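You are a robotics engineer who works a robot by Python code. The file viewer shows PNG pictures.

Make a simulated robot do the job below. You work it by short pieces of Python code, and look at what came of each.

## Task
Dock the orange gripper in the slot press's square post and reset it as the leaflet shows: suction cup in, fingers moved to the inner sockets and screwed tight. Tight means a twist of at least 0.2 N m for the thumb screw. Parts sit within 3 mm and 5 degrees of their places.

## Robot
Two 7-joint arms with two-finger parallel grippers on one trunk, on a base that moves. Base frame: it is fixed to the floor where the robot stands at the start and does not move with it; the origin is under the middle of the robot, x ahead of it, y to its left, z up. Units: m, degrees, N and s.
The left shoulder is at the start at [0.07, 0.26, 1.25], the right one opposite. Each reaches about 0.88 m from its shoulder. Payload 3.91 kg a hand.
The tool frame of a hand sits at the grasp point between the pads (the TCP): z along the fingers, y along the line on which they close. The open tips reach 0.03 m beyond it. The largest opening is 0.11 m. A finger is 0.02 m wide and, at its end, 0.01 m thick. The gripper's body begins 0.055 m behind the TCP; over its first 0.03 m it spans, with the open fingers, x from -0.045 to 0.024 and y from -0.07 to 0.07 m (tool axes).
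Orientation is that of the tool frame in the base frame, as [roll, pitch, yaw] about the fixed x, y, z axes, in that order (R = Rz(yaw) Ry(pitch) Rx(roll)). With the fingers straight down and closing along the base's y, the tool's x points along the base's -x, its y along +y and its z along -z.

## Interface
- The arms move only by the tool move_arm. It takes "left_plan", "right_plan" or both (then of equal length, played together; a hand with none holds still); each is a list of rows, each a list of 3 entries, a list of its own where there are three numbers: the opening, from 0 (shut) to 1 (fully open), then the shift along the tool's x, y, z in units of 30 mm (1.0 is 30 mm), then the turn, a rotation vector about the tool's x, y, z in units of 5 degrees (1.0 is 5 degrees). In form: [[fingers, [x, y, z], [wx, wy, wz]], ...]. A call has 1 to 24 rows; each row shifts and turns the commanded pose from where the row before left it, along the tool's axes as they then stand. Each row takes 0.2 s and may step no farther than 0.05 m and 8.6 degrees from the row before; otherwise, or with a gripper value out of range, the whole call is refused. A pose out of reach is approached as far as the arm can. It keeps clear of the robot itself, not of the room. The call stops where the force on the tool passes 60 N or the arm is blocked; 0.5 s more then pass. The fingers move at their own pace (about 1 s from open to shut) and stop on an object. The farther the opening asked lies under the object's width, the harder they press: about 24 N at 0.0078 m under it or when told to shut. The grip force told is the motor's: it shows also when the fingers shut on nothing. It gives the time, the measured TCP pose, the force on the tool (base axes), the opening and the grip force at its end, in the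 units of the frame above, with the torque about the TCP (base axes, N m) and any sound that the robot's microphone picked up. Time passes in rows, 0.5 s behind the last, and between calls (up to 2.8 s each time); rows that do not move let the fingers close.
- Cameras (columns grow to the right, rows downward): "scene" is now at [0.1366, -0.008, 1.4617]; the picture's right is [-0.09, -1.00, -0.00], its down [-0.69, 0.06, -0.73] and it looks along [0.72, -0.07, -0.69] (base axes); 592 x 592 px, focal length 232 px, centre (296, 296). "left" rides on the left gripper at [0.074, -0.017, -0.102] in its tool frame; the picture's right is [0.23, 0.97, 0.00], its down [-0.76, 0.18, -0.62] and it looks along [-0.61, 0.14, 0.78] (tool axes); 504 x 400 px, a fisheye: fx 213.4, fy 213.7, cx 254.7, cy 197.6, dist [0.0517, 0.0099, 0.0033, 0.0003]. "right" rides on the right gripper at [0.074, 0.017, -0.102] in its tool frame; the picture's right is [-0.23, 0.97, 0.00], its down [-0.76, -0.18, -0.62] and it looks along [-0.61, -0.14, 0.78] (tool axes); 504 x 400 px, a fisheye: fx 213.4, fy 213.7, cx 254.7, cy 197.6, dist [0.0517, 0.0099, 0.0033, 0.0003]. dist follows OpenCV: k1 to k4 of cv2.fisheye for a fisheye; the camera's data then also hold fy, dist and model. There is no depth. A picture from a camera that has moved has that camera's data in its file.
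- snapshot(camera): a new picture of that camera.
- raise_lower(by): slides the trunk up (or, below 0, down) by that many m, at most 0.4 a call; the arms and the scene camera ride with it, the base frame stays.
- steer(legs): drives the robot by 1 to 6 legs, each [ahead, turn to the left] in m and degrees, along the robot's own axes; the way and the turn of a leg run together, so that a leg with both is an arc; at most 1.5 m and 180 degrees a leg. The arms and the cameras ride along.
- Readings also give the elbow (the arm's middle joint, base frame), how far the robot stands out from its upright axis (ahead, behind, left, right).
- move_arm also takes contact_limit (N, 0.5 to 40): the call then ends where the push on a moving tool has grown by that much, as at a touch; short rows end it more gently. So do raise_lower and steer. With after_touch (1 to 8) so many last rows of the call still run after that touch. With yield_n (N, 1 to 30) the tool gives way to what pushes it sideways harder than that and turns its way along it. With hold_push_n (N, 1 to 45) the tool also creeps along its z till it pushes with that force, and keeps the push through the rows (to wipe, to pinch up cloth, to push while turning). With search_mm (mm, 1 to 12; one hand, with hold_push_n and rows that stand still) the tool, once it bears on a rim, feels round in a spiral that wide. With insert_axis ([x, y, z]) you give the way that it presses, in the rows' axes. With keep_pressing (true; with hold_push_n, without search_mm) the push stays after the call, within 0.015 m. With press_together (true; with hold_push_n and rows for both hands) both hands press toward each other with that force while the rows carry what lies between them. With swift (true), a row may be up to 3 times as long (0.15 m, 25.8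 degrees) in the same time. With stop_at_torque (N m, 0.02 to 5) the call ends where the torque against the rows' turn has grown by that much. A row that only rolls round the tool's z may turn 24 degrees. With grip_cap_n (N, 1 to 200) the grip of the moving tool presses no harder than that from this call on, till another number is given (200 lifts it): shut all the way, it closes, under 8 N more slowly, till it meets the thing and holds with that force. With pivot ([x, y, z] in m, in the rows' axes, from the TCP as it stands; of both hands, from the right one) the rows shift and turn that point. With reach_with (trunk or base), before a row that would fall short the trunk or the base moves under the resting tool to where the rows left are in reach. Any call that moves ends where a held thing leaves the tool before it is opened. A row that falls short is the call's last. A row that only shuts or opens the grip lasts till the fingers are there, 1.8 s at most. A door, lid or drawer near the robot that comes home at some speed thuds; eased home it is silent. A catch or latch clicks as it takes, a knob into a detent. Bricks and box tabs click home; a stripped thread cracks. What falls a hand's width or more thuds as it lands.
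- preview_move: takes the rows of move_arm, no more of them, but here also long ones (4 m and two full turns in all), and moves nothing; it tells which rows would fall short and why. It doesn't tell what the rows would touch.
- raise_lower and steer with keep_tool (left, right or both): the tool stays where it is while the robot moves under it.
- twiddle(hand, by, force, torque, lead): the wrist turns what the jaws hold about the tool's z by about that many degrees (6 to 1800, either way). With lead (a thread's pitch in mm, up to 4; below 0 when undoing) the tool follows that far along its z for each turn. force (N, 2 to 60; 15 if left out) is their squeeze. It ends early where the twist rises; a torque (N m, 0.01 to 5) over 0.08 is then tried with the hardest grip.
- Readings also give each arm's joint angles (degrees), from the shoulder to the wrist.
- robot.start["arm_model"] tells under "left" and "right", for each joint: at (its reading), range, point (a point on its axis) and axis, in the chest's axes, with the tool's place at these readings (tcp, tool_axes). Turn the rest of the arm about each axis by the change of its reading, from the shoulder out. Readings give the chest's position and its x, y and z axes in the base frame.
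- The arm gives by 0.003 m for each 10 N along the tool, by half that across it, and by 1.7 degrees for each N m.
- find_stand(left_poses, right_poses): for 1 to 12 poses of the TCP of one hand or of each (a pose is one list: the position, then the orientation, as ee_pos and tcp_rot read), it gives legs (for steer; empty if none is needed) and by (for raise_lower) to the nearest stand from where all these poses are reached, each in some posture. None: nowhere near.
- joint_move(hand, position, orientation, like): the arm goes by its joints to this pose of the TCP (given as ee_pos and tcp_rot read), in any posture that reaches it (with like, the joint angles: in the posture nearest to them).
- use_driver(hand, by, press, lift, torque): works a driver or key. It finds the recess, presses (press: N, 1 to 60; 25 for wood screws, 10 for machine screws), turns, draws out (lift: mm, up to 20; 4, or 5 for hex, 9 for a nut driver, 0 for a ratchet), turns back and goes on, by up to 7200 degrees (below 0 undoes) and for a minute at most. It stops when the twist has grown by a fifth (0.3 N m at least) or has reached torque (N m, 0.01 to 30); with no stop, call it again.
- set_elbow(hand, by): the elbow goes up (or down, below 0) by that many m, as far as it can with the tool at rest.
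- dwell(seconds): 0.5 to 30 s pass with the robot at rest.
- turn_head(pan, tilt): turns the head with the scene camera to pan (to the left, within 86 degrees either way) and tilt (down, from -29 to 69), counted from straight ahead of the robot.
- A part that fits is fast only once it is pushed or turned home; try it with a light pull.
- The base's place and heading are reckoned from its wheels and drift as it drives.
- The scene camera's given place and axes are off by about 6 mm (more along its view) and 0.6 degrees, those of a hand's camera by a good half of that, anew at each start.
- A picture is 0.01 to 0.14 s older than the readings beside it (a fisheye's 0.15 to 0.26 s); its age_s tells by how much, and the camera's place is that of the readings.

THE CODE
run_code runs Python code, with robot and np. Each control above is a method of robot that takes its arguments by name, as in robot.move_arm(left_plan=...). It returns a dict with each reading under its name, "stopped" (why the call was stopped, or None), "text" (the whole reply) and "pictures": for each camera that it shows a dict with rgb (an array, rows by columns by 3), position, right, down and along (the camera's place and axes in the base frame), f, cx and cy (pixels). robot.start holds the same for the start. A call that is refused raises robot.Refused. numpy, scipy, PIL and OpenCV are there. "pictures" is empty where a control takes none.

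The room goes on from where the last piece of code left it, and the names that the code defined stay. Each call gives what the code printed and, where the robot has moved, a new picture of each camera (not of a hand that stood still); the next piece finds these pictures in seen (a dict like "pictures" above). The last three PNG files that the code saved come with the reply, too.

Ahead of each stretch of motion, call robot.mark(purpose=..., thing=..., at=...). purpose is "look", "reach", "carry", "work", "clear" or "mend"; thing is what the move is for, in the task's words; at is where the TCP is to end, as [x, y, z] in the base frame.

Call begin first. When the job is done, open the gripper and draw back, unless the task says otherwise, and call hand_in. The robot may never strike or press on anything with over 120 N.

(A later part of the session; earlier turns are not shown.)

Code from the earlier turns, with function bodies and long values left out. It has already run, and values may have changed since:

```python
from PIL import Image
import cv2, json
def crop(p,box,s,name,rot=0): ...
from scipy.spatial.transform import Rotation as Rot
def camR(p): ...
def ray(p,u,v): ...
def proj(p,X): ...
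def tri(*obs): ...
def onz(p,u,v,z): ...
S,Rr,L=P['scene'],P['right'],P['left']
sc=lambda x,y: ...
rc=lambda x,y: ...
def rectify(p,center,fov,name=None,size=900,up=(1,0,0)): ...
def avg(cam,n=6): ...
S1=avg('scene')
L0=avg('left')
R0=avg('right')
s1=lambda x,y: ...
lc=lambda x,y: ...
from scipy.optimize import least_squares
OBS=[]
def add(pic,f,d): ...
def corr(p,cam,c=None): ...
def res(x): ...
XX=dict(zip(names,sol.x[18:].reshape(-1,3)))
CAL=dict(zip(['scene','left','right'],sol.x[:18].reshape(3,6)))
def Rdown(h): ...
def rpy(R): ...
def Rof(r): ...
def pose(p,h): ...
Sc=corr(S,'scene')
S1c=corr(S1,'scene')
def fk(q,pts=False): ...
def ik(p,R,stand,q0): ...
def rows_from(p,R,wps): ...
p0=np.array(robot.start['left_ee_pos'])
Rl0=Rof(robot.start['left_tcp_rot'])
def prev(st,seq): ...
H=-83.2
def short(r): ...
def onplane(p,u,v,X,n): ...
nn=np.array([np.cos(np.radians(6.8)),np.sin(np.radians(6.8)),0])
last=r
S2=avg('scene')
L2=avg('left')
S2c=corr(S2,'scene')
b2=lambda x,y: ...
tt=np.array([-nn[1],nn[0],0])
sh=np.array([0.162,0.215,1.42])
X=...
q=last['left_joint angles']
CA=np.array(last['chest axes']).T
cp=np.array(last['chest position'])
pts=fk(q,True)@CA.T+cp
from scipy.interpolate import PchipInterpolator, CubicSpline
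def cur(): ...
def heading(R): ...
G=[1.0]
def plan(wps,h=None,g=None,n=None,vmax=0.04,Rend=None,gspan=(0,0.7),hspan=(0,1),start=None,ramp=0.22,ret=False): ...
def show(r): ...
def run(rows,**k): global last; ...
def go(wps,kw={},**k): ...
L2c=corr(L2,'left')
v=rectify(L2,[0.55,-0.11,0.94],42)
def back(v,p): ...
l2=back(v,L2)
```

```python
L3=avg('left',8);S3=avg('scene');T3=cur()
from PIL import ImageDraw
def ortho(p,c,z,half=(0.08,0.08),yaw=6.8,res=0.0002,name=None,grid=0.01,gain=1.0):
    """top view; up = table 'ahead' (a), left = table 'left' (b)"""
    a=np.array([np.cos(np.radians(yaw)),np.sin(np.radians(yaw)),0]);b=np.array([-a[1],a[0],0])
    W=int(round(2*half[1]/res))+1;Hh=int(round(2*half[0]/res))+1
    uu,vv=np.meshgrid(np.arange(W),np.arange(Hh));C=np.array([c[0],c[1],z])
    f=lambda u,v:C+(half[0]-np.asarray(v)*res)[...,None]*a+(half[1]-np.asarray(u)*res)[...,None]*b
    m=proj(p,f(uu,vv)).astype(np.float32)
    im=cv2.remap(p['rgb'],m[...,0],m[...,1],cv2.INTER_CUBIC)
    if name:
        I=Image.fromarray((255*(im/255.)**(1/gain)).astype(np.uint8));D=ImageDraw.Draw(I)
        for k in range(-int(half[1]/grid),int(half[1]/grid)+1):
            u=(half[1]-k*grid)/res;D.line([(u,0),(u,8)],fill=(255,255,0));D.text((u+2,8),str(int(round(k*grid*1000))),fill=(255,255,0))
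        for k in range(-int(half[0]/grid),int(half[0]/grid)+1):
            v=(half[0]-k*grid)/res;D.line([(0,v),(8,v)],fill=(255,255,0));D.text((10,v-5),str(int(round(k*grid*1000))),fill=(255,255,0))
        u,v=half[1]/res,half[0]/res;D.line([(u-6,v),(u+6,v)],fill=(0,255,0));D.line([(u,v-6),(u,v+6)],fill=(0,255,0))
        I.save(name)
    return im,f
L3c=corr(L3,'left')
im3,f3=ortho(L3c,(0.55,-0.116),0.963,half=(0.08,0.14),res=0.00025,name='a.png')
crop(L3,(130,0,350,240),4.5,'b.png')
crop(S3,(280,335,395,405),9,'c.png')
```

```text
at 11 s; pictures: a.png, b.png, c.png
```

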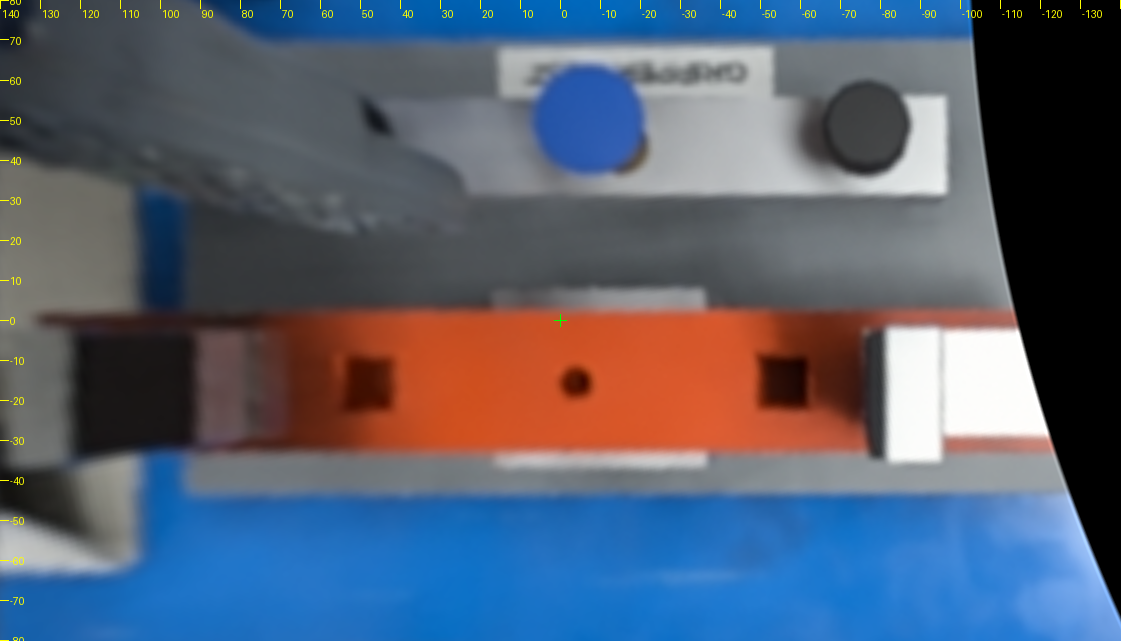

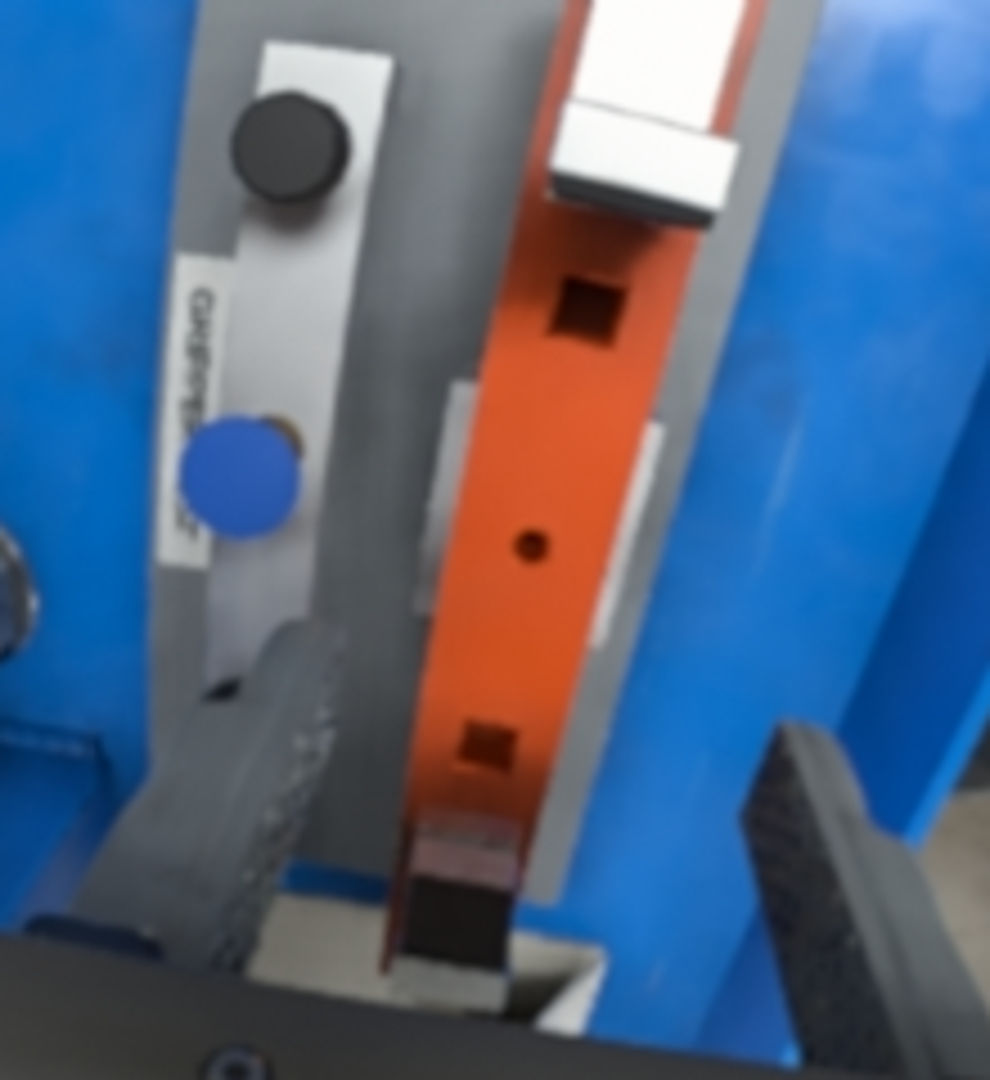

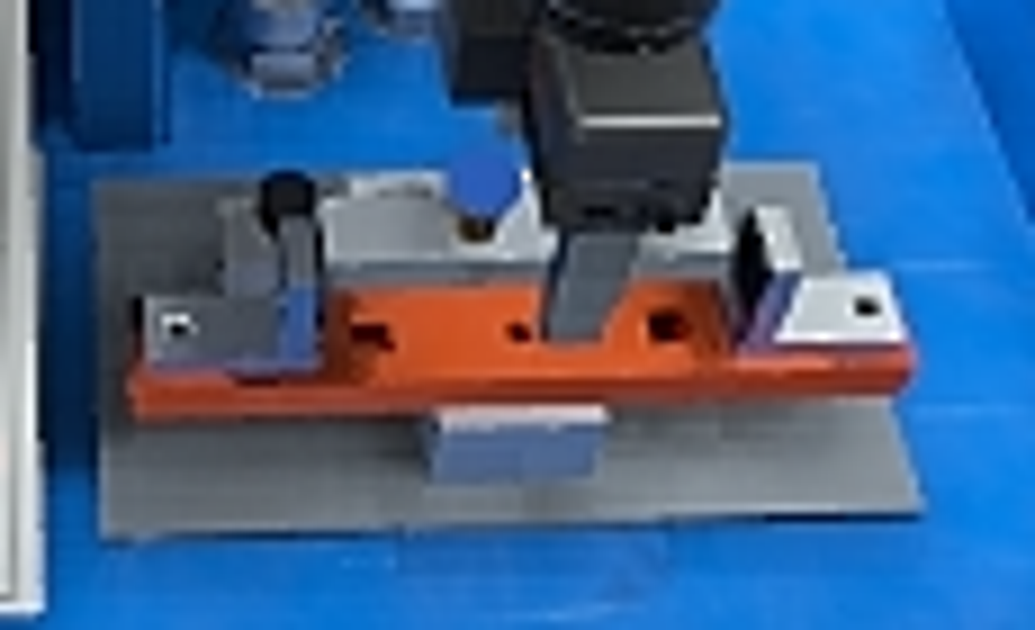

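```python
PIC={'S':(S,'scene',0),'S1':(S1,'scene',0),'R0':(R0,'right',0),'L0':(L0,'left',0),'L2':(L2,'left',1),'L3':(L3,'left',1),'S3':(S3,'scene',1),'S2':(S2,'scene',1)}
def backo(f,pc):
    def g(x,y):
        u=proj(pc,f(x,y));return 0,u[0],u[1]
    return g
add('L3',backo(f3,L3c),dict(hole=(575.5,382),sockL=(369,384),sockR=(783,382),cup=(589,119),scrR=(868,128),blockTR=(707,466),blockTL=(495,466)))
add('L2',l2,dict(hole=(486,469),sockL=(360,468),sockR=(607,468),cup=(462,361),scrR=(613,377),blockTR=(554,546),blockTL=(412,547),plateFL=(113,637),plateFR=(789,623),fholeL=(183,453),fholeR=(769,457),leafBR=(54,700)))
add('S3',lambda x,y:(0,280+x/9-.5,335+y/9-.5),dict(hole=(517,331),sockL=(370,333),sockR=(667,326),cup=(484,180),blockTR=(608,421),blockTL=(440,423),plateFL=(102,540),plateFR=(925,513),fholeL=(178,327),fholeR=(867,306),leafBR=(46,612)))
add('S2',lambda x,y:(0,135+x/7-.5,305+y/7-.5),dict(leafBR=(1047,686),leafBL=(97,714),leafdot=(872,563)))
GROUPS=[['hole','sockL','sockR'],['fholeL','fholeR'],['plateFL','plateFR'],['phole','pFL','pFR','pBL','pBR'],['boltFR','boltBR','boltFL'],['leafBL','leafBR'],['bpFR','bpb1','bpb2'],['blockTL','blockTR']]
def shift(p,d):
    B=Rot.from_rotvec([0,0,d[2]]).as_matrix();q=dict(p);q['position']=B@p['position']+[d[0],d[1],0]
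    for k in('right','down','along'): q[k]=B@p[k]
    return q
def BA(extra=None,verbose=True):
    global CAL,XX,PC
    names=sorted({o[1] for o in OBS});ks=list(PIC)
    x0=np.concatenate([CAL['scene'],CAL['left'],CAL['right'],np.zeros(3+6*len(ks))]+[XX[n] if n in XX else tri(*[(PIC[o[0]][0],o[2],o[3]) for o in OBS if o[1]==n])[0] for n in names])
    byk={k:([names.index(o[1]) for o in OBS if o[0]==k],np.array([o[2:4] for o in OBS if o[0]==k])) for k in ks}
    def un(x):
        cal=dict(zip(['scene','left','right'],x[:18].reshape(3,6)));d=x[18:21];e=x[21:21+6*len(ks)].reshape(-1,6);XA=x[21+6*len(ks):].reshape(-1,3)
        pc={k:corr(shift(PIC[k][0],d) if PIC[k][2]==0 else PIC[k][0],None,cal[PIC[k][1]]+e[i]) for i,k in enumerate(ks)}
        return cal,d,e,XA,pc
    def res(x):
        cal,d,e,XA,pc=un(x);X=dict(zip(names,XA))
        r=[((proj(pc[k],XA[byk[k][0]])-byk[k][1])/0.35).ravel() for k in ks if len(byk[k][0])]
        r.append(cal['scene']/np.array([.004,.004,.007,.007,.007,.007]))
        for c in('left','right'): r.append(cal[c]/np.array([.002,.002,.004,.004,.004,.004]))
        r.append(d/[.003,.003,.006]);r.append((e/[.0004,.0004,.0004,.0015,.0015,.0015]).ravel())
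        for g in GROUPS:
            z=np.array([X[n][2] for n in g]);r.append((z-z.mean())/0.0004)
        r.append([(X['plateFL'][2]-X['leafBR'][2]-0.002)/0.003])
        r.append((X['hole']-(X['sockL']+X['sockR'])/2)/0.0002)
        if extra: r.append(extra(X,cal))
        return np.concatenate(r)
    sol=least_squares(res,x0,loss='soft_l1',x_scale=0.001)
    CAL,d,e,XA,PC=un(sol.x);XX=dict(zip(names,XA))
    sd=np.sqrt(np.diag(np.linalg.pinv(sol.jac.T@sol.jac)));sX=sd[21+6*len(ks):].reshape(-1,3)
    print('cost',sol.cost,'drift',d.round(4));print({k:v.round(4) for k,v in CAL.items()},'sd left',sd[6:12].round(4))
    if verbose:
        for i,n in enumerate(names): print(n,XX[n].round(4),(sX[i]*1000).round(1))
    for k,n,u,v in OBS:
        er=proj(PC[k],XX[n])-[u,v]
        if np.linalg.norm(er)>0.9: print('  outlier',k,n,er.round(1))
BA()
```

```text
cost 35.7195077133923 drift [ 0.      0.0008 -0.0033]
{'scene': array([ 0.0008,  0.0016,  0.0003, -0.0013,  0.0123, -0.0006]), 'left': array([ 0.0023,  0.0009,  0.0043, -0.0032,  0.004 ,  0.0032]), 'right': array([-0.0012,  0.0005, -0.0005, -0.0045, -0.0013, -0.0031])} sd left [0.0013 0.0017 0.0022 0.0035 0.0035 0.0032]
blockTL [ 0.505  -0.0916  0.937 ] [0.9 1.  3. ]
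blockTR [ 0.5125 -0.1506  0.9373] [1.  0.9 3. ]
boltBR [0.4966 0.6104 0.9034] [5.4 9.  7.7]
boltFL [0.4004 0.7169 0.9034] [ 4.6 10.7  7.7]
boltFR [0.4151 0.6004 0.9034] [4.4 8.8 7.7]
bpFR [0.4059 0.5173 0.8866] [4.6 8.8 9.5]
bpb1 [0.4933 0.5634 0.8866] [6.1 9.7 9.5]
bpb2 [0.6686 0.8218 0.8866] [ 9.4 14.5  9.5]
cup [ 0.6023 -0.1098  0.9453] [1.2 1.  3.1]
fholeL [0.5172 0.003  0.968 ] [1.9 0.9 3.7]
fholeR [ 0.5456 -0.2392  0.968 ] [2.1 1.5 3.7]
hole [ 0.5326 -0.1182  0.9573] [0.9 0.9 2.8]
leafBL [0.3973 0.4593 0.8956] [2.4 3.6 3.7]
leafBR [0.4454 0.0438 0.8956] [1.5 1.1 3.7]
leafTL [0.5705 0.5038 1.1372] [13.7 15.2 10.5]
leafdot [0.4689 0.1231 0.9509] [2.  1.4 3.8]
pBL [0.4851 0.6964 1.0075] [5.1 9.5 5.8]
pBR [0.4925 0.6246 1.0075] [4.9 8.4 5.8]
pFL [0.4134 0.6871 1.0075] [4.2 9.3 5.8]
pFR [0.4233 0.6163 1.0075] [4.2 8.3 5.8]
phole [0.4547 0.662  1.0075] [4.6 8.9 5.8]
plateFL [0.4727 0.0261 0.8976] [1.5 1.  3.6]
plateFR [ 0.5073 -0.2696  0.8976] [1.9 1.6 3.6]
scrR [ 0.6112 -0.1843  0.9366] [1.5 1.2 4. ]
sockL [ 0.5262 -0.0658  0.9574] [0.9 0.9 2.8]
sockR [ 0.5391 -0.1705  0.9573] [1.  1.  2.9]
  outlier S blockTR [0.2 1. ]
  outlier R0 blockTR [-0.1 -1.2]
  outlier S1 blockTR [0.  1.7]
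at 11 s; pictures: none, as the robot has not moved
```

```python
OBS=[o for o in OBS if not(o[1]=='blockTR' and o[0] in('S','R0','S1'))]
H=-83.0
robot.mark(purpose="reach",thing="orange gripper",at=[0.5326,-0.1182,0.974])
r=go([(0.5326,-0.1182,1.02),(0.5326,-0.1182,0.974)],h=H,g=0.54)
L4=avg('left',8);T4=cur();L4c=corr(L4,'left')
im4,f4=ortho(L4c,(0.555,-0.1154),0.957,half=(0.07,0.11),res=0.0002,yaw=7.0,name='a.png')
crop(L4,(100,0,400,260),3.6,'b.png')
```

```text
stopped: None
t: 11.6 | left_ee_pos: [0.5318, -0.1177, 0.9745] | left_tcp_rot: [-179.6, -0.2, -82.9] | left_wrist_force: [-0.7, -0.2, 0.5] | left_ft_torque: [-0.02, -0.01, 0.0] | left_width: 0.0589 | left_gripper_force: 0.0 | left_joint angles: [81.4, 6.4, -115.6, 75.0, -62.1, -2.0, -80.9] | left_elbow: [0.5131, 0.0882, 1.3526] | left joints allow a turn about the tool's z of: [110.0, -260.0] | robot x, y, heading: [0.001, 0.0017, -21.8] | chest position: [0.0008, 0.0003, 1.4194]
at 12 s; pictures: scene, left, a.png, b.png
```

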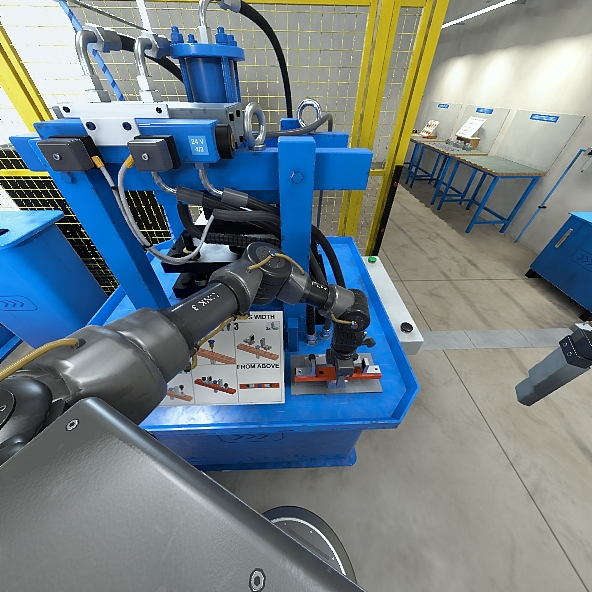

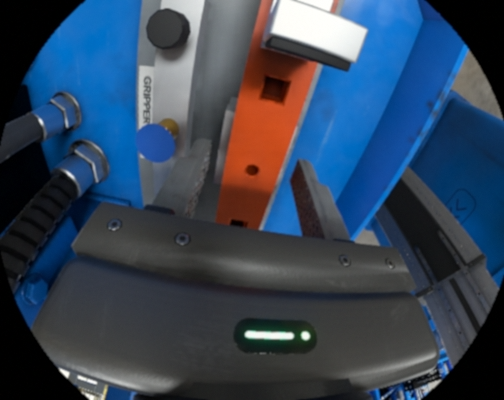

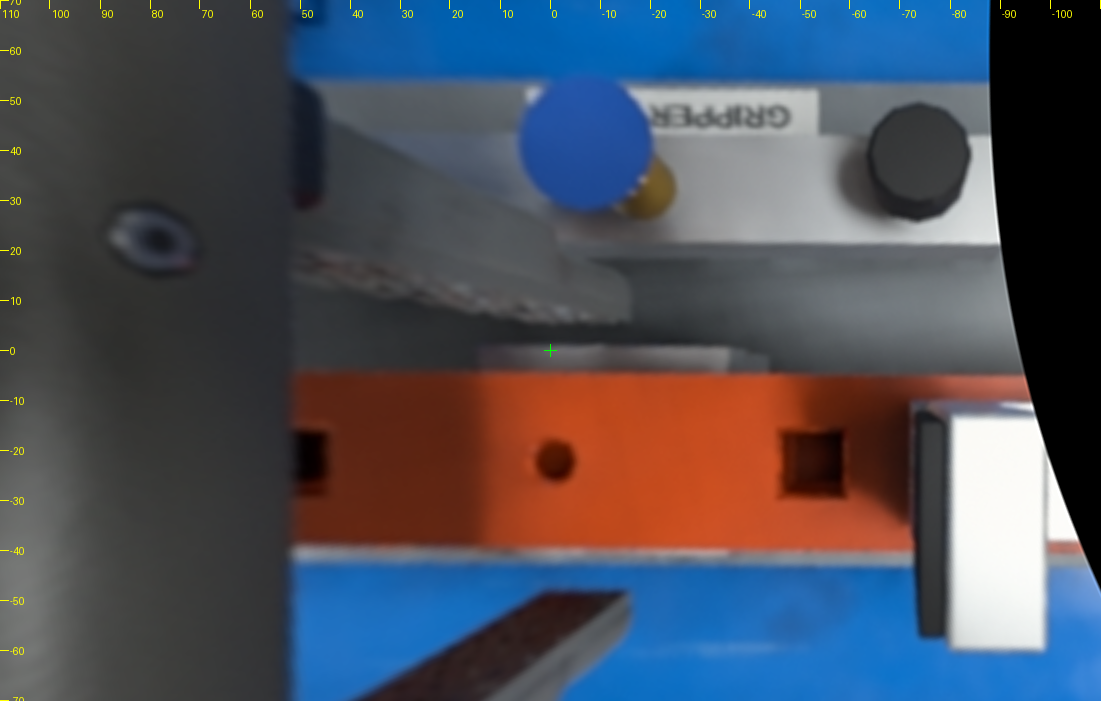

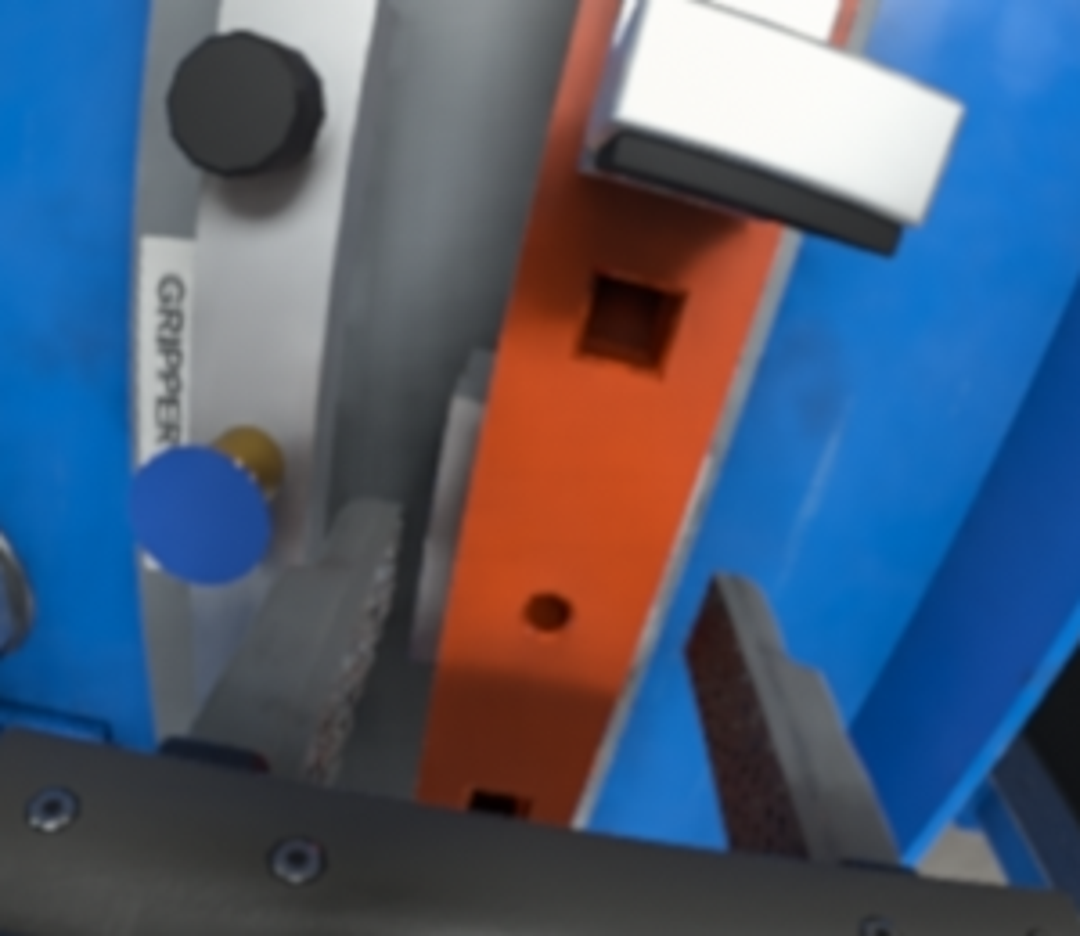

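```python
def totool(p,T):
    t,R=T;q=dict(p);q['position']=R.T@(p['position']-t)
    for k in('right','down','along'): q[k]=R.T@p[k]
    return q
for p,T in((L3,T3),(L4,T4),(L0,(p0,Rl0))):
    q=totool(p,T);print([q[k].round(4) for k in('position','right','down','along')])
def toolview(p,T,z,name,half=(0.045,0.03),res=0.0001,gain=1.5):
    q=totool(corr(p,'left'),T)
    # look at the tool frame as if it were hand-down with tool x to the right
    B=Rdown(-90)
    for k in('position','right','down','along'): q[k]=B@q[k]
    im,f=ortho(q,(0,0),-z,half=half,yaw=0,res=res,name=name,gain=gain)
    return backo(f,q)
g4=toolview(L4,T4,0.03,'a.png');g3=toolview(L3,T3,0.03,'b.png');g0=toolview(L0,(p0,Rl0),0.03,'c.png',half=(0.065,0.03),res=0.000125)
```

```text
[array([ 0.0739, -0.017 , -0.1015]), array([0.2253, 0.9743, 0.0014]), array([-0.7619,  0.177 , -0.6231]), array([-0.6073,  0.1392,  0.7822])]
[array([ 0.0733, -0.0189, -0.1017]), array([ 2.265e-01,  9.741e-01, -9.000e-04]), array([-0.7623,  0.1767, -0.6227]), array([-0.6064,  0.1417,  0.7824])]
[array([ 0.0735, -0.0172, -0.1027]), array([ 2.270e-01,  9.739e-01, -7.000e-04]), array([-0.7623,  0.1772, -0.6224]), array([-0.606 ,  0.1419,  0.7827])]
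at 12 s; pictures: a.png, b.png, c.png
```

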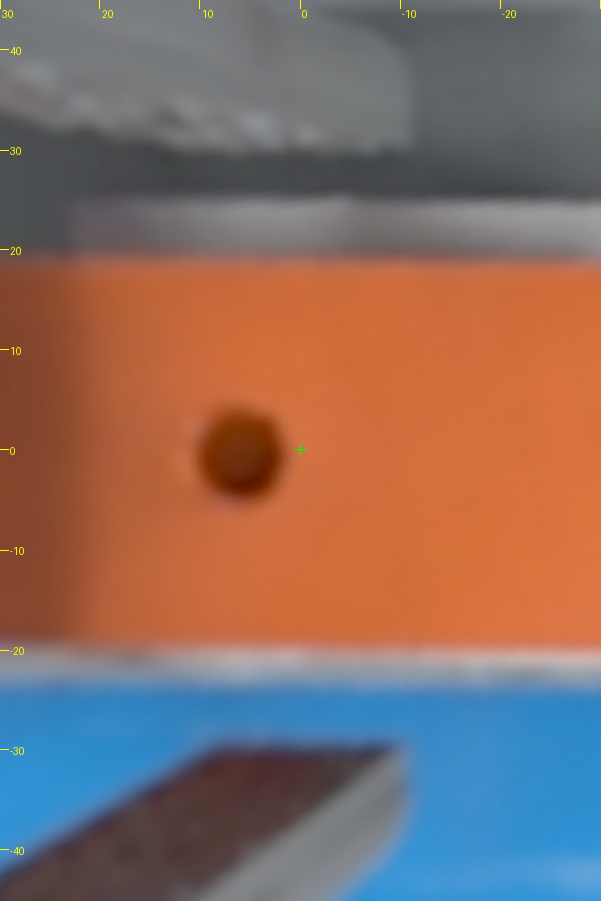

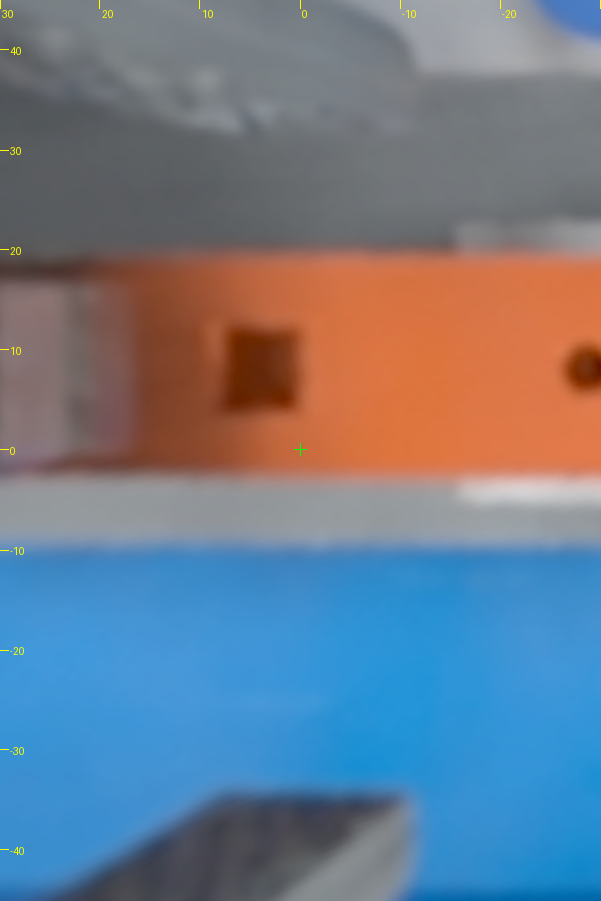

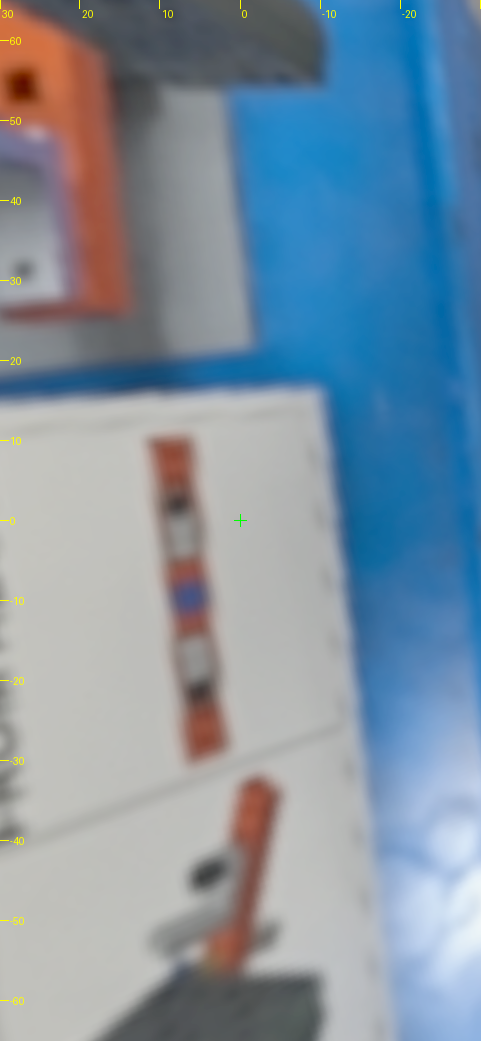

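```python
sn=robot.snapshot(camera='left');print(sn.keys(),sn['text']);print(sn['pictures']['left']['position'],L4['position'],seen['left']['position'], last['pictures'].keys())
Rm=np.stack([[0.2263,0.9741,0],[-0.7622,0.177,-0.6227],[-0.6066,0.1409,0.7824]],1);U,_,Vt=np.linalg.svd(Rm);Rm=U@Vt
tm=np.array([0.0738,-0.0171,-0.102])
def nomtool(p):
    q=dict(p);q['position']=tm;q['right'],q['down'],q['along']=Rm.T;return q
def tcp_of(p):
    R=camR(p)@Rm.T;return p['position']-R@tm,R
for p,T in((L3,T3),(L4,T4),(L0,(p0,Rl0))):
    t,R=tcp_of(p);print(t.round(4),rpy(R).round(2),T[0],rpy(T[1]).round(2))
TIP=[(g4(411,151),1,-1,0.0589),(g4(407,745),1,1,0.0589),(g4(213,745),-1,1,0.0589),(g3(412,793),1,1,0.0663),(g3(219,793),-1,1,0.0663),(g0(327,87),1,-1,0.11),(g0(322,976),1,1,0.11)]
def tipres(X,cal):
    q=corr(nomtool(L4),None,cal['left']);P_=np.array([onz(q,t[0][1],t[0][2],0.03) for t in TIP])
    sx=np.array([t[1] for t in TIP]);sy=np.array([t[2] for t in TIP]);w=np.array([t[3] for t in TIP])
    hw=(P_[sx>0,0].mean()-P_[sx<0,0].mean())/2
    ey=P_[:,1]-sy*w/2;off=(ey[sy>0].mean()-ey[sy<0].mean())/2
    ex=P_[:,0]-sx*hw
    return np.r_[(ex-ex.mean())/0.0003,ex.mean()/0.0006,(ey-sy*off)/0.0003,off/0.0005]
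add('L4',backo(f4,L4c),dict(hole=(555,460.5),sockR=(813,464),cup=(586,143),scrR=(918.5,153)))
PIC['L4']=(L4,'left',1)
BA(tipres,False)
for n_ in('hole','sockL','sockR','cup','scrR','blockTL','plateFL','phole'):print(n_,XX[n_].round(4))
q=corr(nomtool(L4),'left');print(np.array([onz(q,t[0][1],t[0][2],0.03) for t in TIP]).round(4))
```

```text
dict_keys(['stopped', 'text', 'taken', 'pictures']) taken
[ 0.5589 -0.1878  1.0766] [ 0.5589 -0.1878  1.0766] [ 0.5589 -0.1878  1.0766] dict_keys([])
[ 0.5281 -0.1163  1.0663] [-1.7993e+02  1.4000e-01 -8.2960e+01] [ 0.528  -0.1163  1.0667] [-1.80e+02  1.00e-01 -8.29e+01]
[ 0.5335 -0.117   0.9742] [-179.65   -0.21  -82.89] [ 0.5318 -0.1177  0.9745] [-179.6   -0.2  -82.9]
[0.3093 0.0673 1.2387] [-1.7993e+02 -3.0000e-02 -1.7996e+02] [0.3091 0.0673 1.2381] [-179.9    0.  -180. ]
cost 35.11443111790332 drift [-0.0002  0.0014 -0.003 ]
{'scene': array([ 0.0022,  0.0015, -0.0001, -0.0017,  0.0084, -0.0019]), 'left': array([ 0.0001,  0.0014,  0.0042, -0.0016,  0.0097,  0.0011]), 'right': array([-0.0012,  0.0007,  0.0001, -0.0049, -0.0005, -0.0051])} sd left [0.0005 0.0009 0.0012 0.0025 0.0027 0.0021]
hole [ 0.5338 -0.1172  0.9556]
sockL [ 0.5273 -0.0646  0.9557]
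sockR [ 0.5402 -0.1697  0.9557]
cup [ 0.6034 -0.1085  0.9434]
scrR [ 0.6132 -0.1829  0.9363]
blockTL [ 0.5057 -0.0903  0.9343]
plateFL [0.4731 0.0273 0.8959]
phole [0.4503 0.6601 1.0105]
[[ 0.0107 -0.0297  0.03  ]
 [ 0.0106  0.03    0.03  ]
 [-0.0089  0.0301  0.03  ]
 [ 0.0105  0.0333  0.03  ]
 [-0.0089  0.0334  0.03  ]
 [ 0.0106 -0.0555  0.03  ]
 [ 0.0103  0.0554  0.03  ]]
at 12 s; pictures: none, as the robot has not moved
```

```python
def intool(p,u,v,z): return onz(corr(nomtool(p),'left'),u,v,z)
o={n:(u,v) for k,n,u,v in OBS if k=='L4'}
ht=intool(L4,*o['hole'],0.0187);st=intool(L4,*o['sockR'],0.0187);print(ht,st)
robot.mark(purpose="reach",thing="orange gripper",at=[0.5335,-0.1175,0.972])
d=[ht[0]/0.03,ht[1]/0.03,0.002/0.03]
r=run([[0.45,d,[0,0,0]],[0.0,[0,0,0],[0,0,0]]])
L5=avg('left',8);T5=cur()
def toolview(p,z,name,half=(0.045,0.03),res=0.0001,gain=1.3,c=(0,0)):
    q=corr(nomtool(p),'left');B=Rdown(-90)
    for k in('position','right','down','along'): q[k]=B@q[k]
    im,f=ortho(q,(-c[1],-c[0]),-z,half=half,yaw=0,res=res,name=name,gain=gain)
    return backo(f,q)
g5=toolview(L5,0.0167,'a.png',half=(0.035,0.065),res=0.000125)
```

```text
[ 0.0004426  -0.00055502  0.0187    ] [ 5.28380735e-02 -2.23915505e-05  1.87000000e-02]
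stopped: None
t: 12.4 | left_ee_pos: [0.534, -0.1174, 0.9717] | left_tcp_rot: [-179.7, -0.1, -82.9] | left_wrist_force: [0.5, -0.6, 0.1] | left_ft_torque: [0.02, 0.1, 0.01] | left_width: 0.0358 | left_gripper_force: 24.2 | left_joint angles: [81.2, 6.3, -115.7, 74.5, -62.0, -1.9, -81.2] | left_elbow: [0.5107, 0.0904, 1.3498] | left joints allow a turn about the tool's z of: [110.0, -260.0] | robot x, y, heading: [0.001, 0.0017, -21.8] | chest position: [0.0008, 0.0003, 1.4194]
at 12 s; pictures: scene, left, a.png
```

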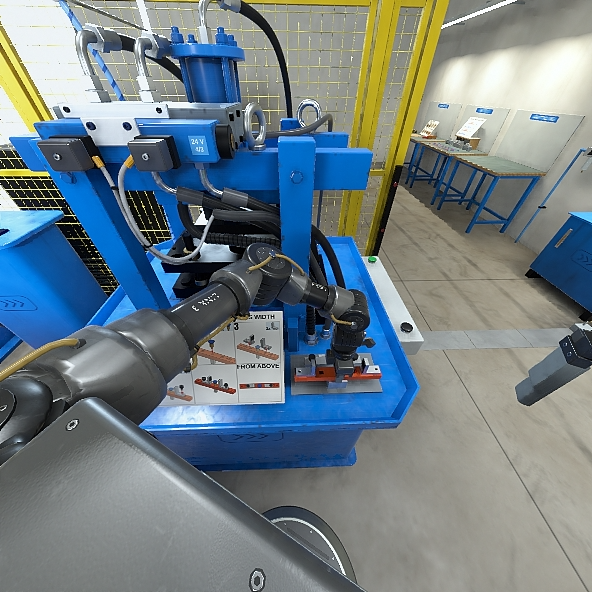

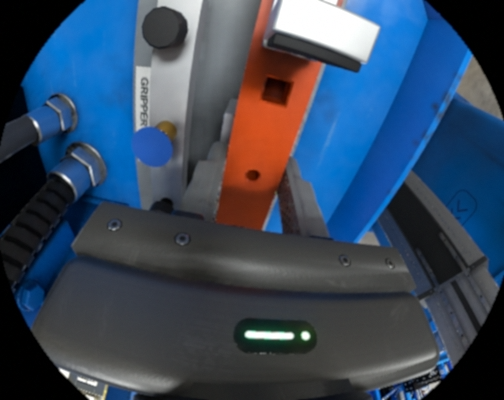

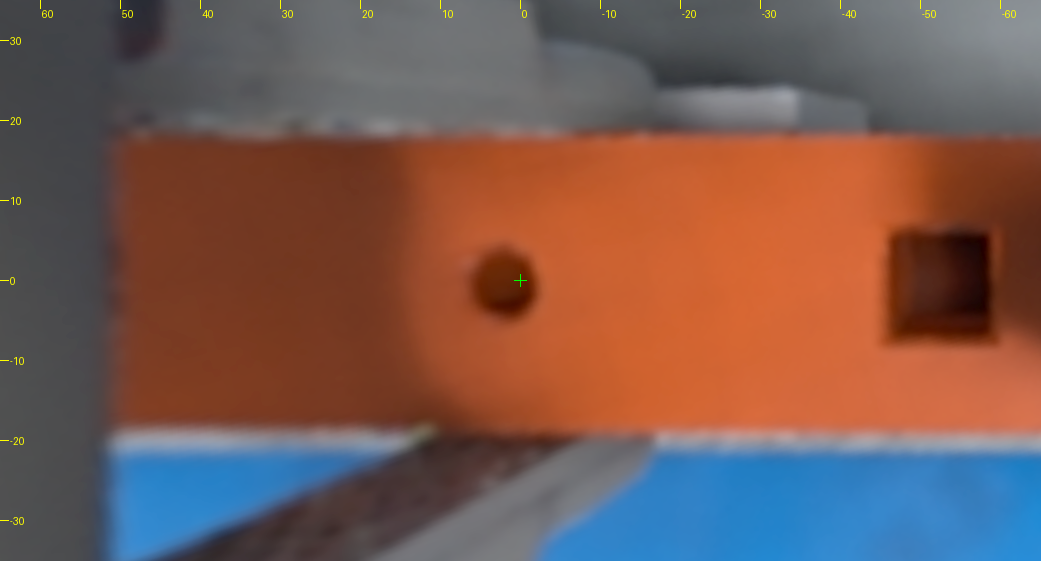

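```python
print(tcp_of(L4),tcp_of(L5),sep='\n')
Image.fromarray(np.hstack([L4['rgb'][:250,100:400],L5['rgb'][:250,100:400]])).resize((1200,500),Image.BICUBIC).save('a.png')
L5c=corr(L5,'left');L4c=corr(L4,'left')
_=ortho(L4c,(0.555,-0.1154),0.9556,half=(0.07,0.11),res=0.0002,yaw=7.0,name='b.png')
_=ortho(L5c,(0.555,-0.1154),0.9556,half=(0.07,0.11),res=0.0002,yaw=7.0,name='c.png')
```

```text
(array([ 0.53346202, -0.11697985,  0.97422844]), array([[ 0.1238003 , -0.99234443,  0.00654479],
       [-0.99234764, -0.12388713, -0.00290824],
       [ 0.00368981, -0.00610608, -0.9999494 ]]))
(array([ 0.53300285, -0.11679428,  0.97225248]), array([[ 0.12328611, -0.99232768,  0.0046095 ],
       [-0.99245609, -0.12324597, -0.00323558],
       [ 0.00376974, -0.00417406, -0.99997975]]))
at 12 s; pictures: a.png, b.png, c.png
```

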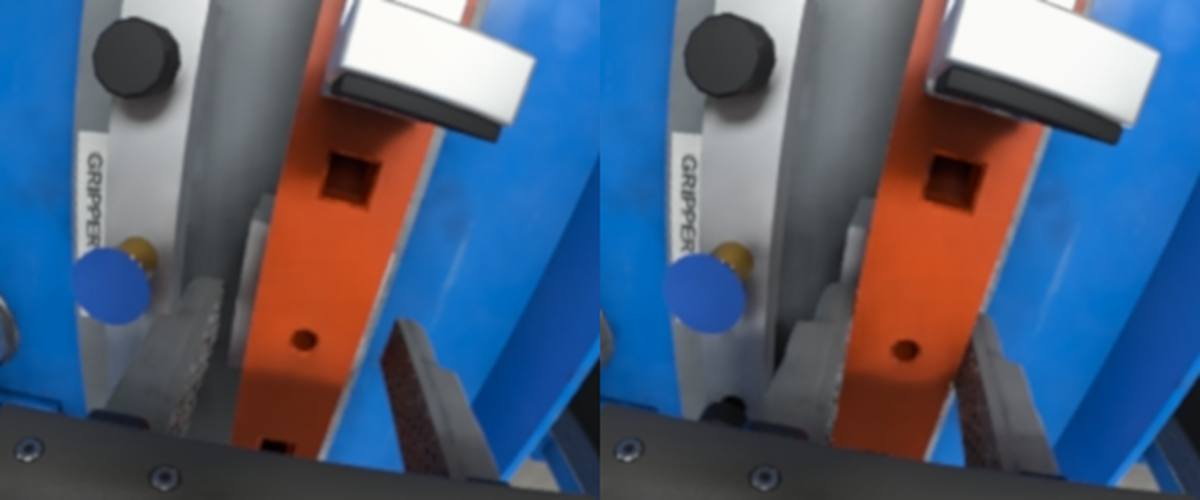

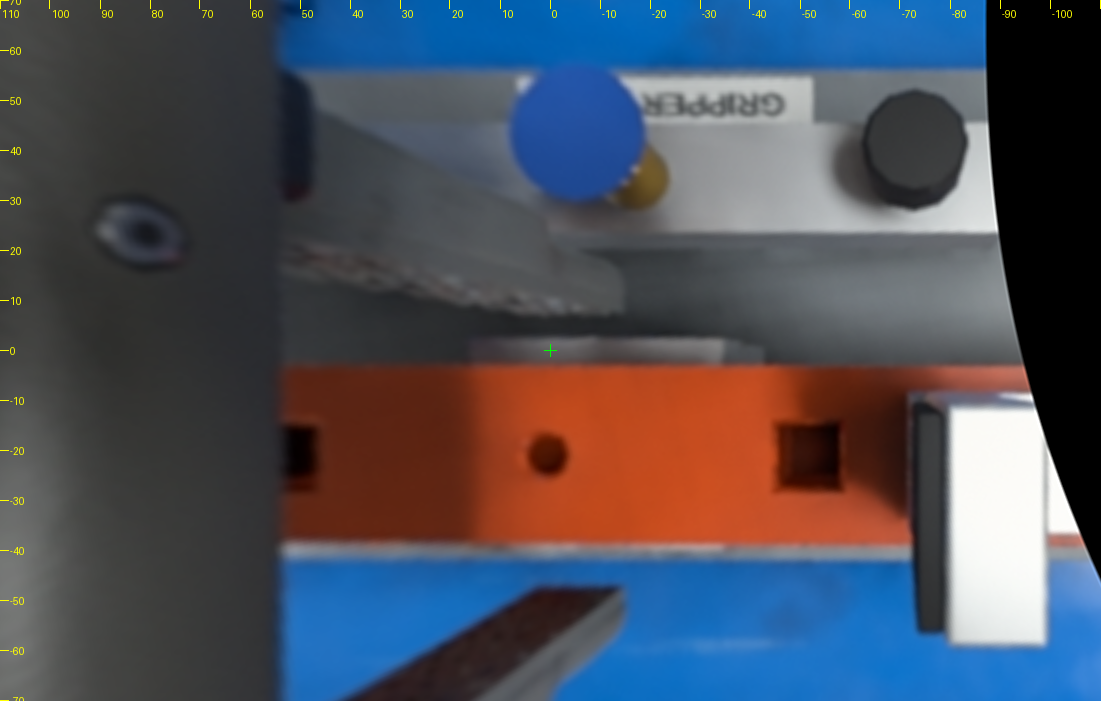

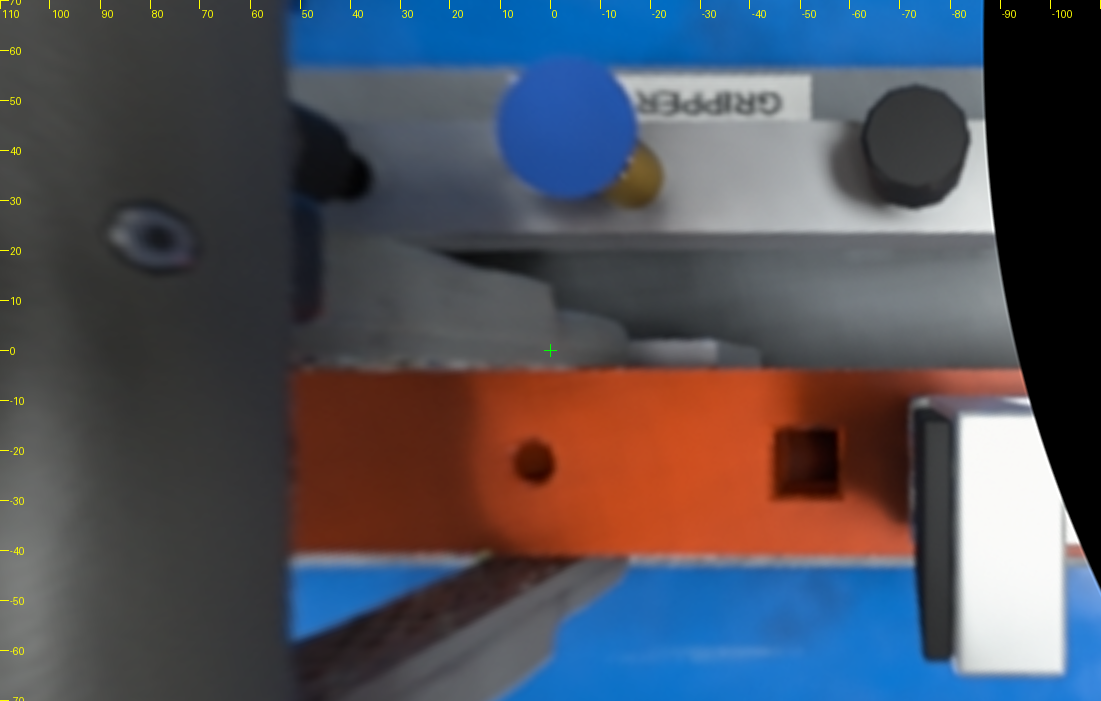

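```python
im5,f5=ortho(L5c,(0.555,-0.1154),0.9556,half=(0.07,0.11),res=0.0002,yaw=7.0)
add('L5',backo(f5,L5c),dict(hole=(534.5,461),sockR=(807,463.5),cup=(567,127),scrR=(915.5,138)))
PIC['L5']=(L5,'left',1)
LAG={'L3':np.array([-0.4,0.1,0.9]),'L4':np.array([0,0,1.])}
def BA(extra=None,verbose=True):
    global CAL,XX,PC
    names=sorted({o[1] for o in OBS});ks=list(PIC);K=len(ks)
    x0=np.concatenate([CAL['scene'],CAL['left'],CAL['right'],np.zeros(3+7*K)]+[XX[n] if n in XX else tri(*[(PIC[o[0]][0],o[2],o[3]) for o in OBS if o[1]==n])[0] for n in names])
    byk={k:([names.index(o[1]) for o in OBS if o[0]==k],np.array([o[2:4] for o in OBS if o[0]==k])) for k in ks}
    def un(x):
        cal=dict(zip(['scene','left','right'],x[:18].reshape(3,6)));d=x[18:21];e=x[21:21+7*K].reshape(-1,7);XA=x[21+7*K:].reshape(-1,3)
        pc={k:corr(shift(PIC[k][0],d) if PIC[k][2]==0 else PIC[k][0],None,cal[PIC[k][1]]+e[i,:6]) for i,k in enumerate(ks)}
        for i,k in enumerate(ks):
            if k in LAG: pc[k]['position']=pc[k]['position']+LAG[k]*e[i,6]
        return cal,d,e,XA,pc
    def res(x):
        cal,d,e,XA,pc=un(x);X=dict(zip(names,XA))
        r=[((proj(pc[k],XA[byk[k][0]])-byk[k][1])/0.35).ravel() for k in ks if len(byk[k][0])]
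        r.append(cal['scene']/np.array([.004,.004,.007,.007,.007,.007]))
        for c in('left','right'): r.append(cal[c]/np.array([.002,.002,.004,.004,.004,.004]))
        r.append(d/[.003,.003,.006]);r.append((e/[.0005,.0005,.0005,.001,.001,.001,.005]).ravel())
        for g in GROUPS:
            z=np.array([X[n][2] for n in g]);r.append((z-z.mean())/0.0004)
        r.append([(X['plateFL'][2]-X['leafBR'][2]-0.002)/0.003])
        r.append((X['hole']-(X['sockL']+X['sockR'])/2)/0.0002)
        if extra: r.append(extra(X,cal))
        return np.concatenate(r)
    sol=least_squares(res,x0,loss='soft_l1',x_scale=0.001)
    CAL,d,e,XA,PC=un(sol.x);XX=dict(zip(names,XA))
    sd=np.sqrt(np.diag(np.linalg.pinv(sol.jac.T@sol.jac)));sX=sd[21+7*K:].reshape(-1,3)
    print('cost',sol.cost,'drift',d.round(4),'lag',{k:round(e[ks.index(k),6],4) for k in LAG});print({k:v.round(4) for k,v in CAL.items()},'sd left',sd[6:12].round(4))
    for i,n in enumerate(names):
        if verbose is True or n in verbose: print(n,XX[n].round(4),(sX[i]*1000).round(1))
    for k,n,u,v in OBS:
        er=proj(PC[k],XX[n])-[u,v]
        if np.linalg.norm(er)>0.9: print('  outlier',k,n,er.round(1))
BA(tipres,('hole','sockL','sockR','cup','scrR','blockTL','plateFL','phole','fholeL','fholeR','pFL','pFR','pBR','pBL','leafBR','leafBL','leafTL'))
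q=corr(nomtool(L4),'left');print(np.array([onz(q,t[0][1],t[0][2],0.03) for t in TIP]).round(4))
o={n:(u,v) for k,n,u,v in OBS if k=='L5'}
zb=0.972-XX['hole'][2];print(intool(L5,*o['hole'],zb),intool(L5,*o['sockR'],zb))
```

```text
cost 36.06441459850916 drift [ 0.0002  0.0006 -0.0032] lag {'L3': np.float64(0.0009), 'L4': np.float64(0.0039)}
{'scene': array([ 0.002 ,  0.0011,  0.0008, -0.0005,  0.0093, -0.0023]), 'left': array([ 0.0001,  0.001 ,  0.0045, -0.0056,  0.0092,  0.0009]), 'right': array([-0.0004,  0.0008, -0.0002, -0.0074,  0.0003, -0.0051])} sd left [0.0005 0.0008 0.0011 0.0027 0.0024 0.002 ]
blockTL [ 0.5056 -0.0906  0.9379] [0.7 0.8 1.5]
cup [ 0.6025 -0.1085  0.9475] [0.6 0.9 1.5]
fholeL [0.518  0.0035 0.9692] [1.7 0.8 2.6]
fholeR [ 0.5472 -0.238   0.9692] [1.8 1.3 2.6]
hole [ 0.5335 -0.1172  0.9592] [0.5 0.7 1.3]
leafBL [0.3969 0.4587 0.8972] [2.  3.1 2.9]
leafBR [0.4462 0.0441 0.8972] [1.4 1.  2.8]
leafTL [0.5649 0.4984 1.1419] [12.9 14.7  9.7]
pBL [0.4811 0.6905 1.0126] [4.3 8.9 4.9]
pBR [0.4886 0.6192 1.0125] [4.2 7.9 4.9]
pFL [0.41   0.6809 1.0125] [3.5 8.6 4.9]
pFR [0.42   0.6106 1.0125] [3.5 7.7 4.9]
phole [0.451  0.6561 1.0126] [3.9 8.4 4.9]
plateFL [0.4737 0.0264 0.899 ] [1.4 0.9 2.5]
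scrR [ 0.6114 -0.1824  0.9423] [1.6 0.8 4. ]
sockL [ 0.5271 -0.065   0.9592] [0.6 0.8 1.3]
sockR [ 0.5397 -0.1694  0.9593] [0.5 0.8 1.3]
  outlier L2 scrR [0.2 0.9]
[[ 0.0105 -0.0296  0.03  ]
 [ 0.0103  0.0299  0.03  ]
 [-0.0092  0.0301  0.03  ]
 [ 0.0103  0.0333  0.03  ]
 [-0.0092  0.0334  0.03  ]
 [ 0.0103 -0.0554  0.03  ]
 [ 0.01    0.0553  0.03  ]]
[ 0.00029134 -0.00028443  0.01282698] [0.05296868 0.00022022 0.01282698]
at 12 s; pictures: none, as the robot has not moved
```

```python
A_=np.array([np.cos(np.radians(7)),np.sin(np.radians(7)),0]);B_=np.array([-A_[1],A_[0],0]);Z_=np.array([0,0,1.])
def W(a,b,z): return a*A_+b*B_+z*Z_
def ab(p): return np.array([p@A_,p@B_,p[2]]).round(4)
def still(n=2,g=None): return [[G[0] if g is None else g,[0,0,0],[0,0,0]] for i in range(n)]
def go(wps,kw={},hold=0,**k):
    rows=plan(wps,**k);rows+=still(hold,rows[-1][0]);t=robot.preview_move(left_plan=rows)['text']
    if 'every row is in reach' not in t: print('NOT RUN',t);return None
    return run(rows,**kw)
print(ab(XX['phole']),ab(XX['hole']),ab(np.mean([XX[k] for k in('pFL','pFR','pBL','pBR')],0)))
robot.mark(purpose="carry",thing="orange gripper",at=[0.450,0.651,1.046])
p,R=cur()
r=go([(0.5335,-0.1172,1.017)],n=6)
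print(r['left_wrist_force'])
```

```text
[0.5276 0.5962 1.0126] [ 0.5152 -0.1813  0.9592] [0.5258 0.5906 1.0125]
stopped: None
t: 14.8 | left_ee_pos: [0.5327, -0.1192, 1.0166] | left_tcp_rot: [-179.7, -0.1, -82.9] | left_wrist_force: [-0.6, -0.1, -6.3] | left_ft_torque: [0.02, 0.03, -0.04] | left_width: 0.0358 | left_gripper_force: 23.9 | left_joint angles: [86.0, 7.6, -114.2, 80.3, -64.8, -0.2, -77.5] | left_elbow: [0.5191, 0.0932, 1.379] | left joints allow a turn about the tool's z of: [110.0, -260.0] | robot x, y, heading: [0.001, 0.0017, -21.8] | chest position: [0.0002, 0.001, 1.422]
[-0.6, -0.1, -6.3]
at 15 s; pictures: scene, left
```

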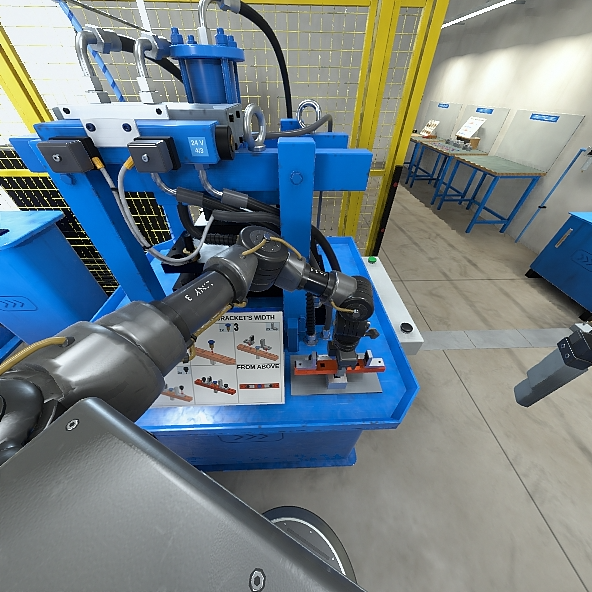

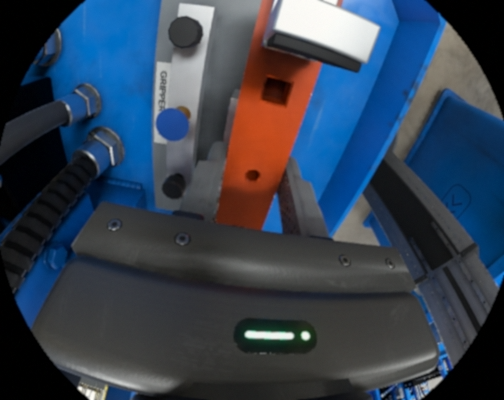

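```python
L6=avg('left',8);S6=avg('scene',8);R6=avg('right',8)
crop(S6,(280,335,395,405),9,'a.png')
L6c=corr(L6,'left')
im6,f6=ortho(L6c,(0.6025,-0.1085),0.943,half=(0.04,0.11),res=0.0002,yaw=7.0,name='b.png',gain=1.4)
v6=rectify(R6,[0.533,-0.118,0.98],28,'c.png',up=(0,0,1))
path=[W(0.475,-0.16,1.045),W(0.462,-0.08,1.05),W(0.465,0.05,1.05),W(0.468,0.2,1.05),W(0.475,0.34,1.075),W(0.485,0.46,1.10),W(0.492,0.592,1.105)]
rows=plan(path,n=24,ramp=0.14)
print(max(np.linalg.norm(r_[1]) for r_ in rows)*0.03,robot.preview_move(left_plan=rows)['text'])
```

```text
0.039487262450279025 every row is in reach
at 15 s; pictures: scene, a.png, b.png, c.png
```

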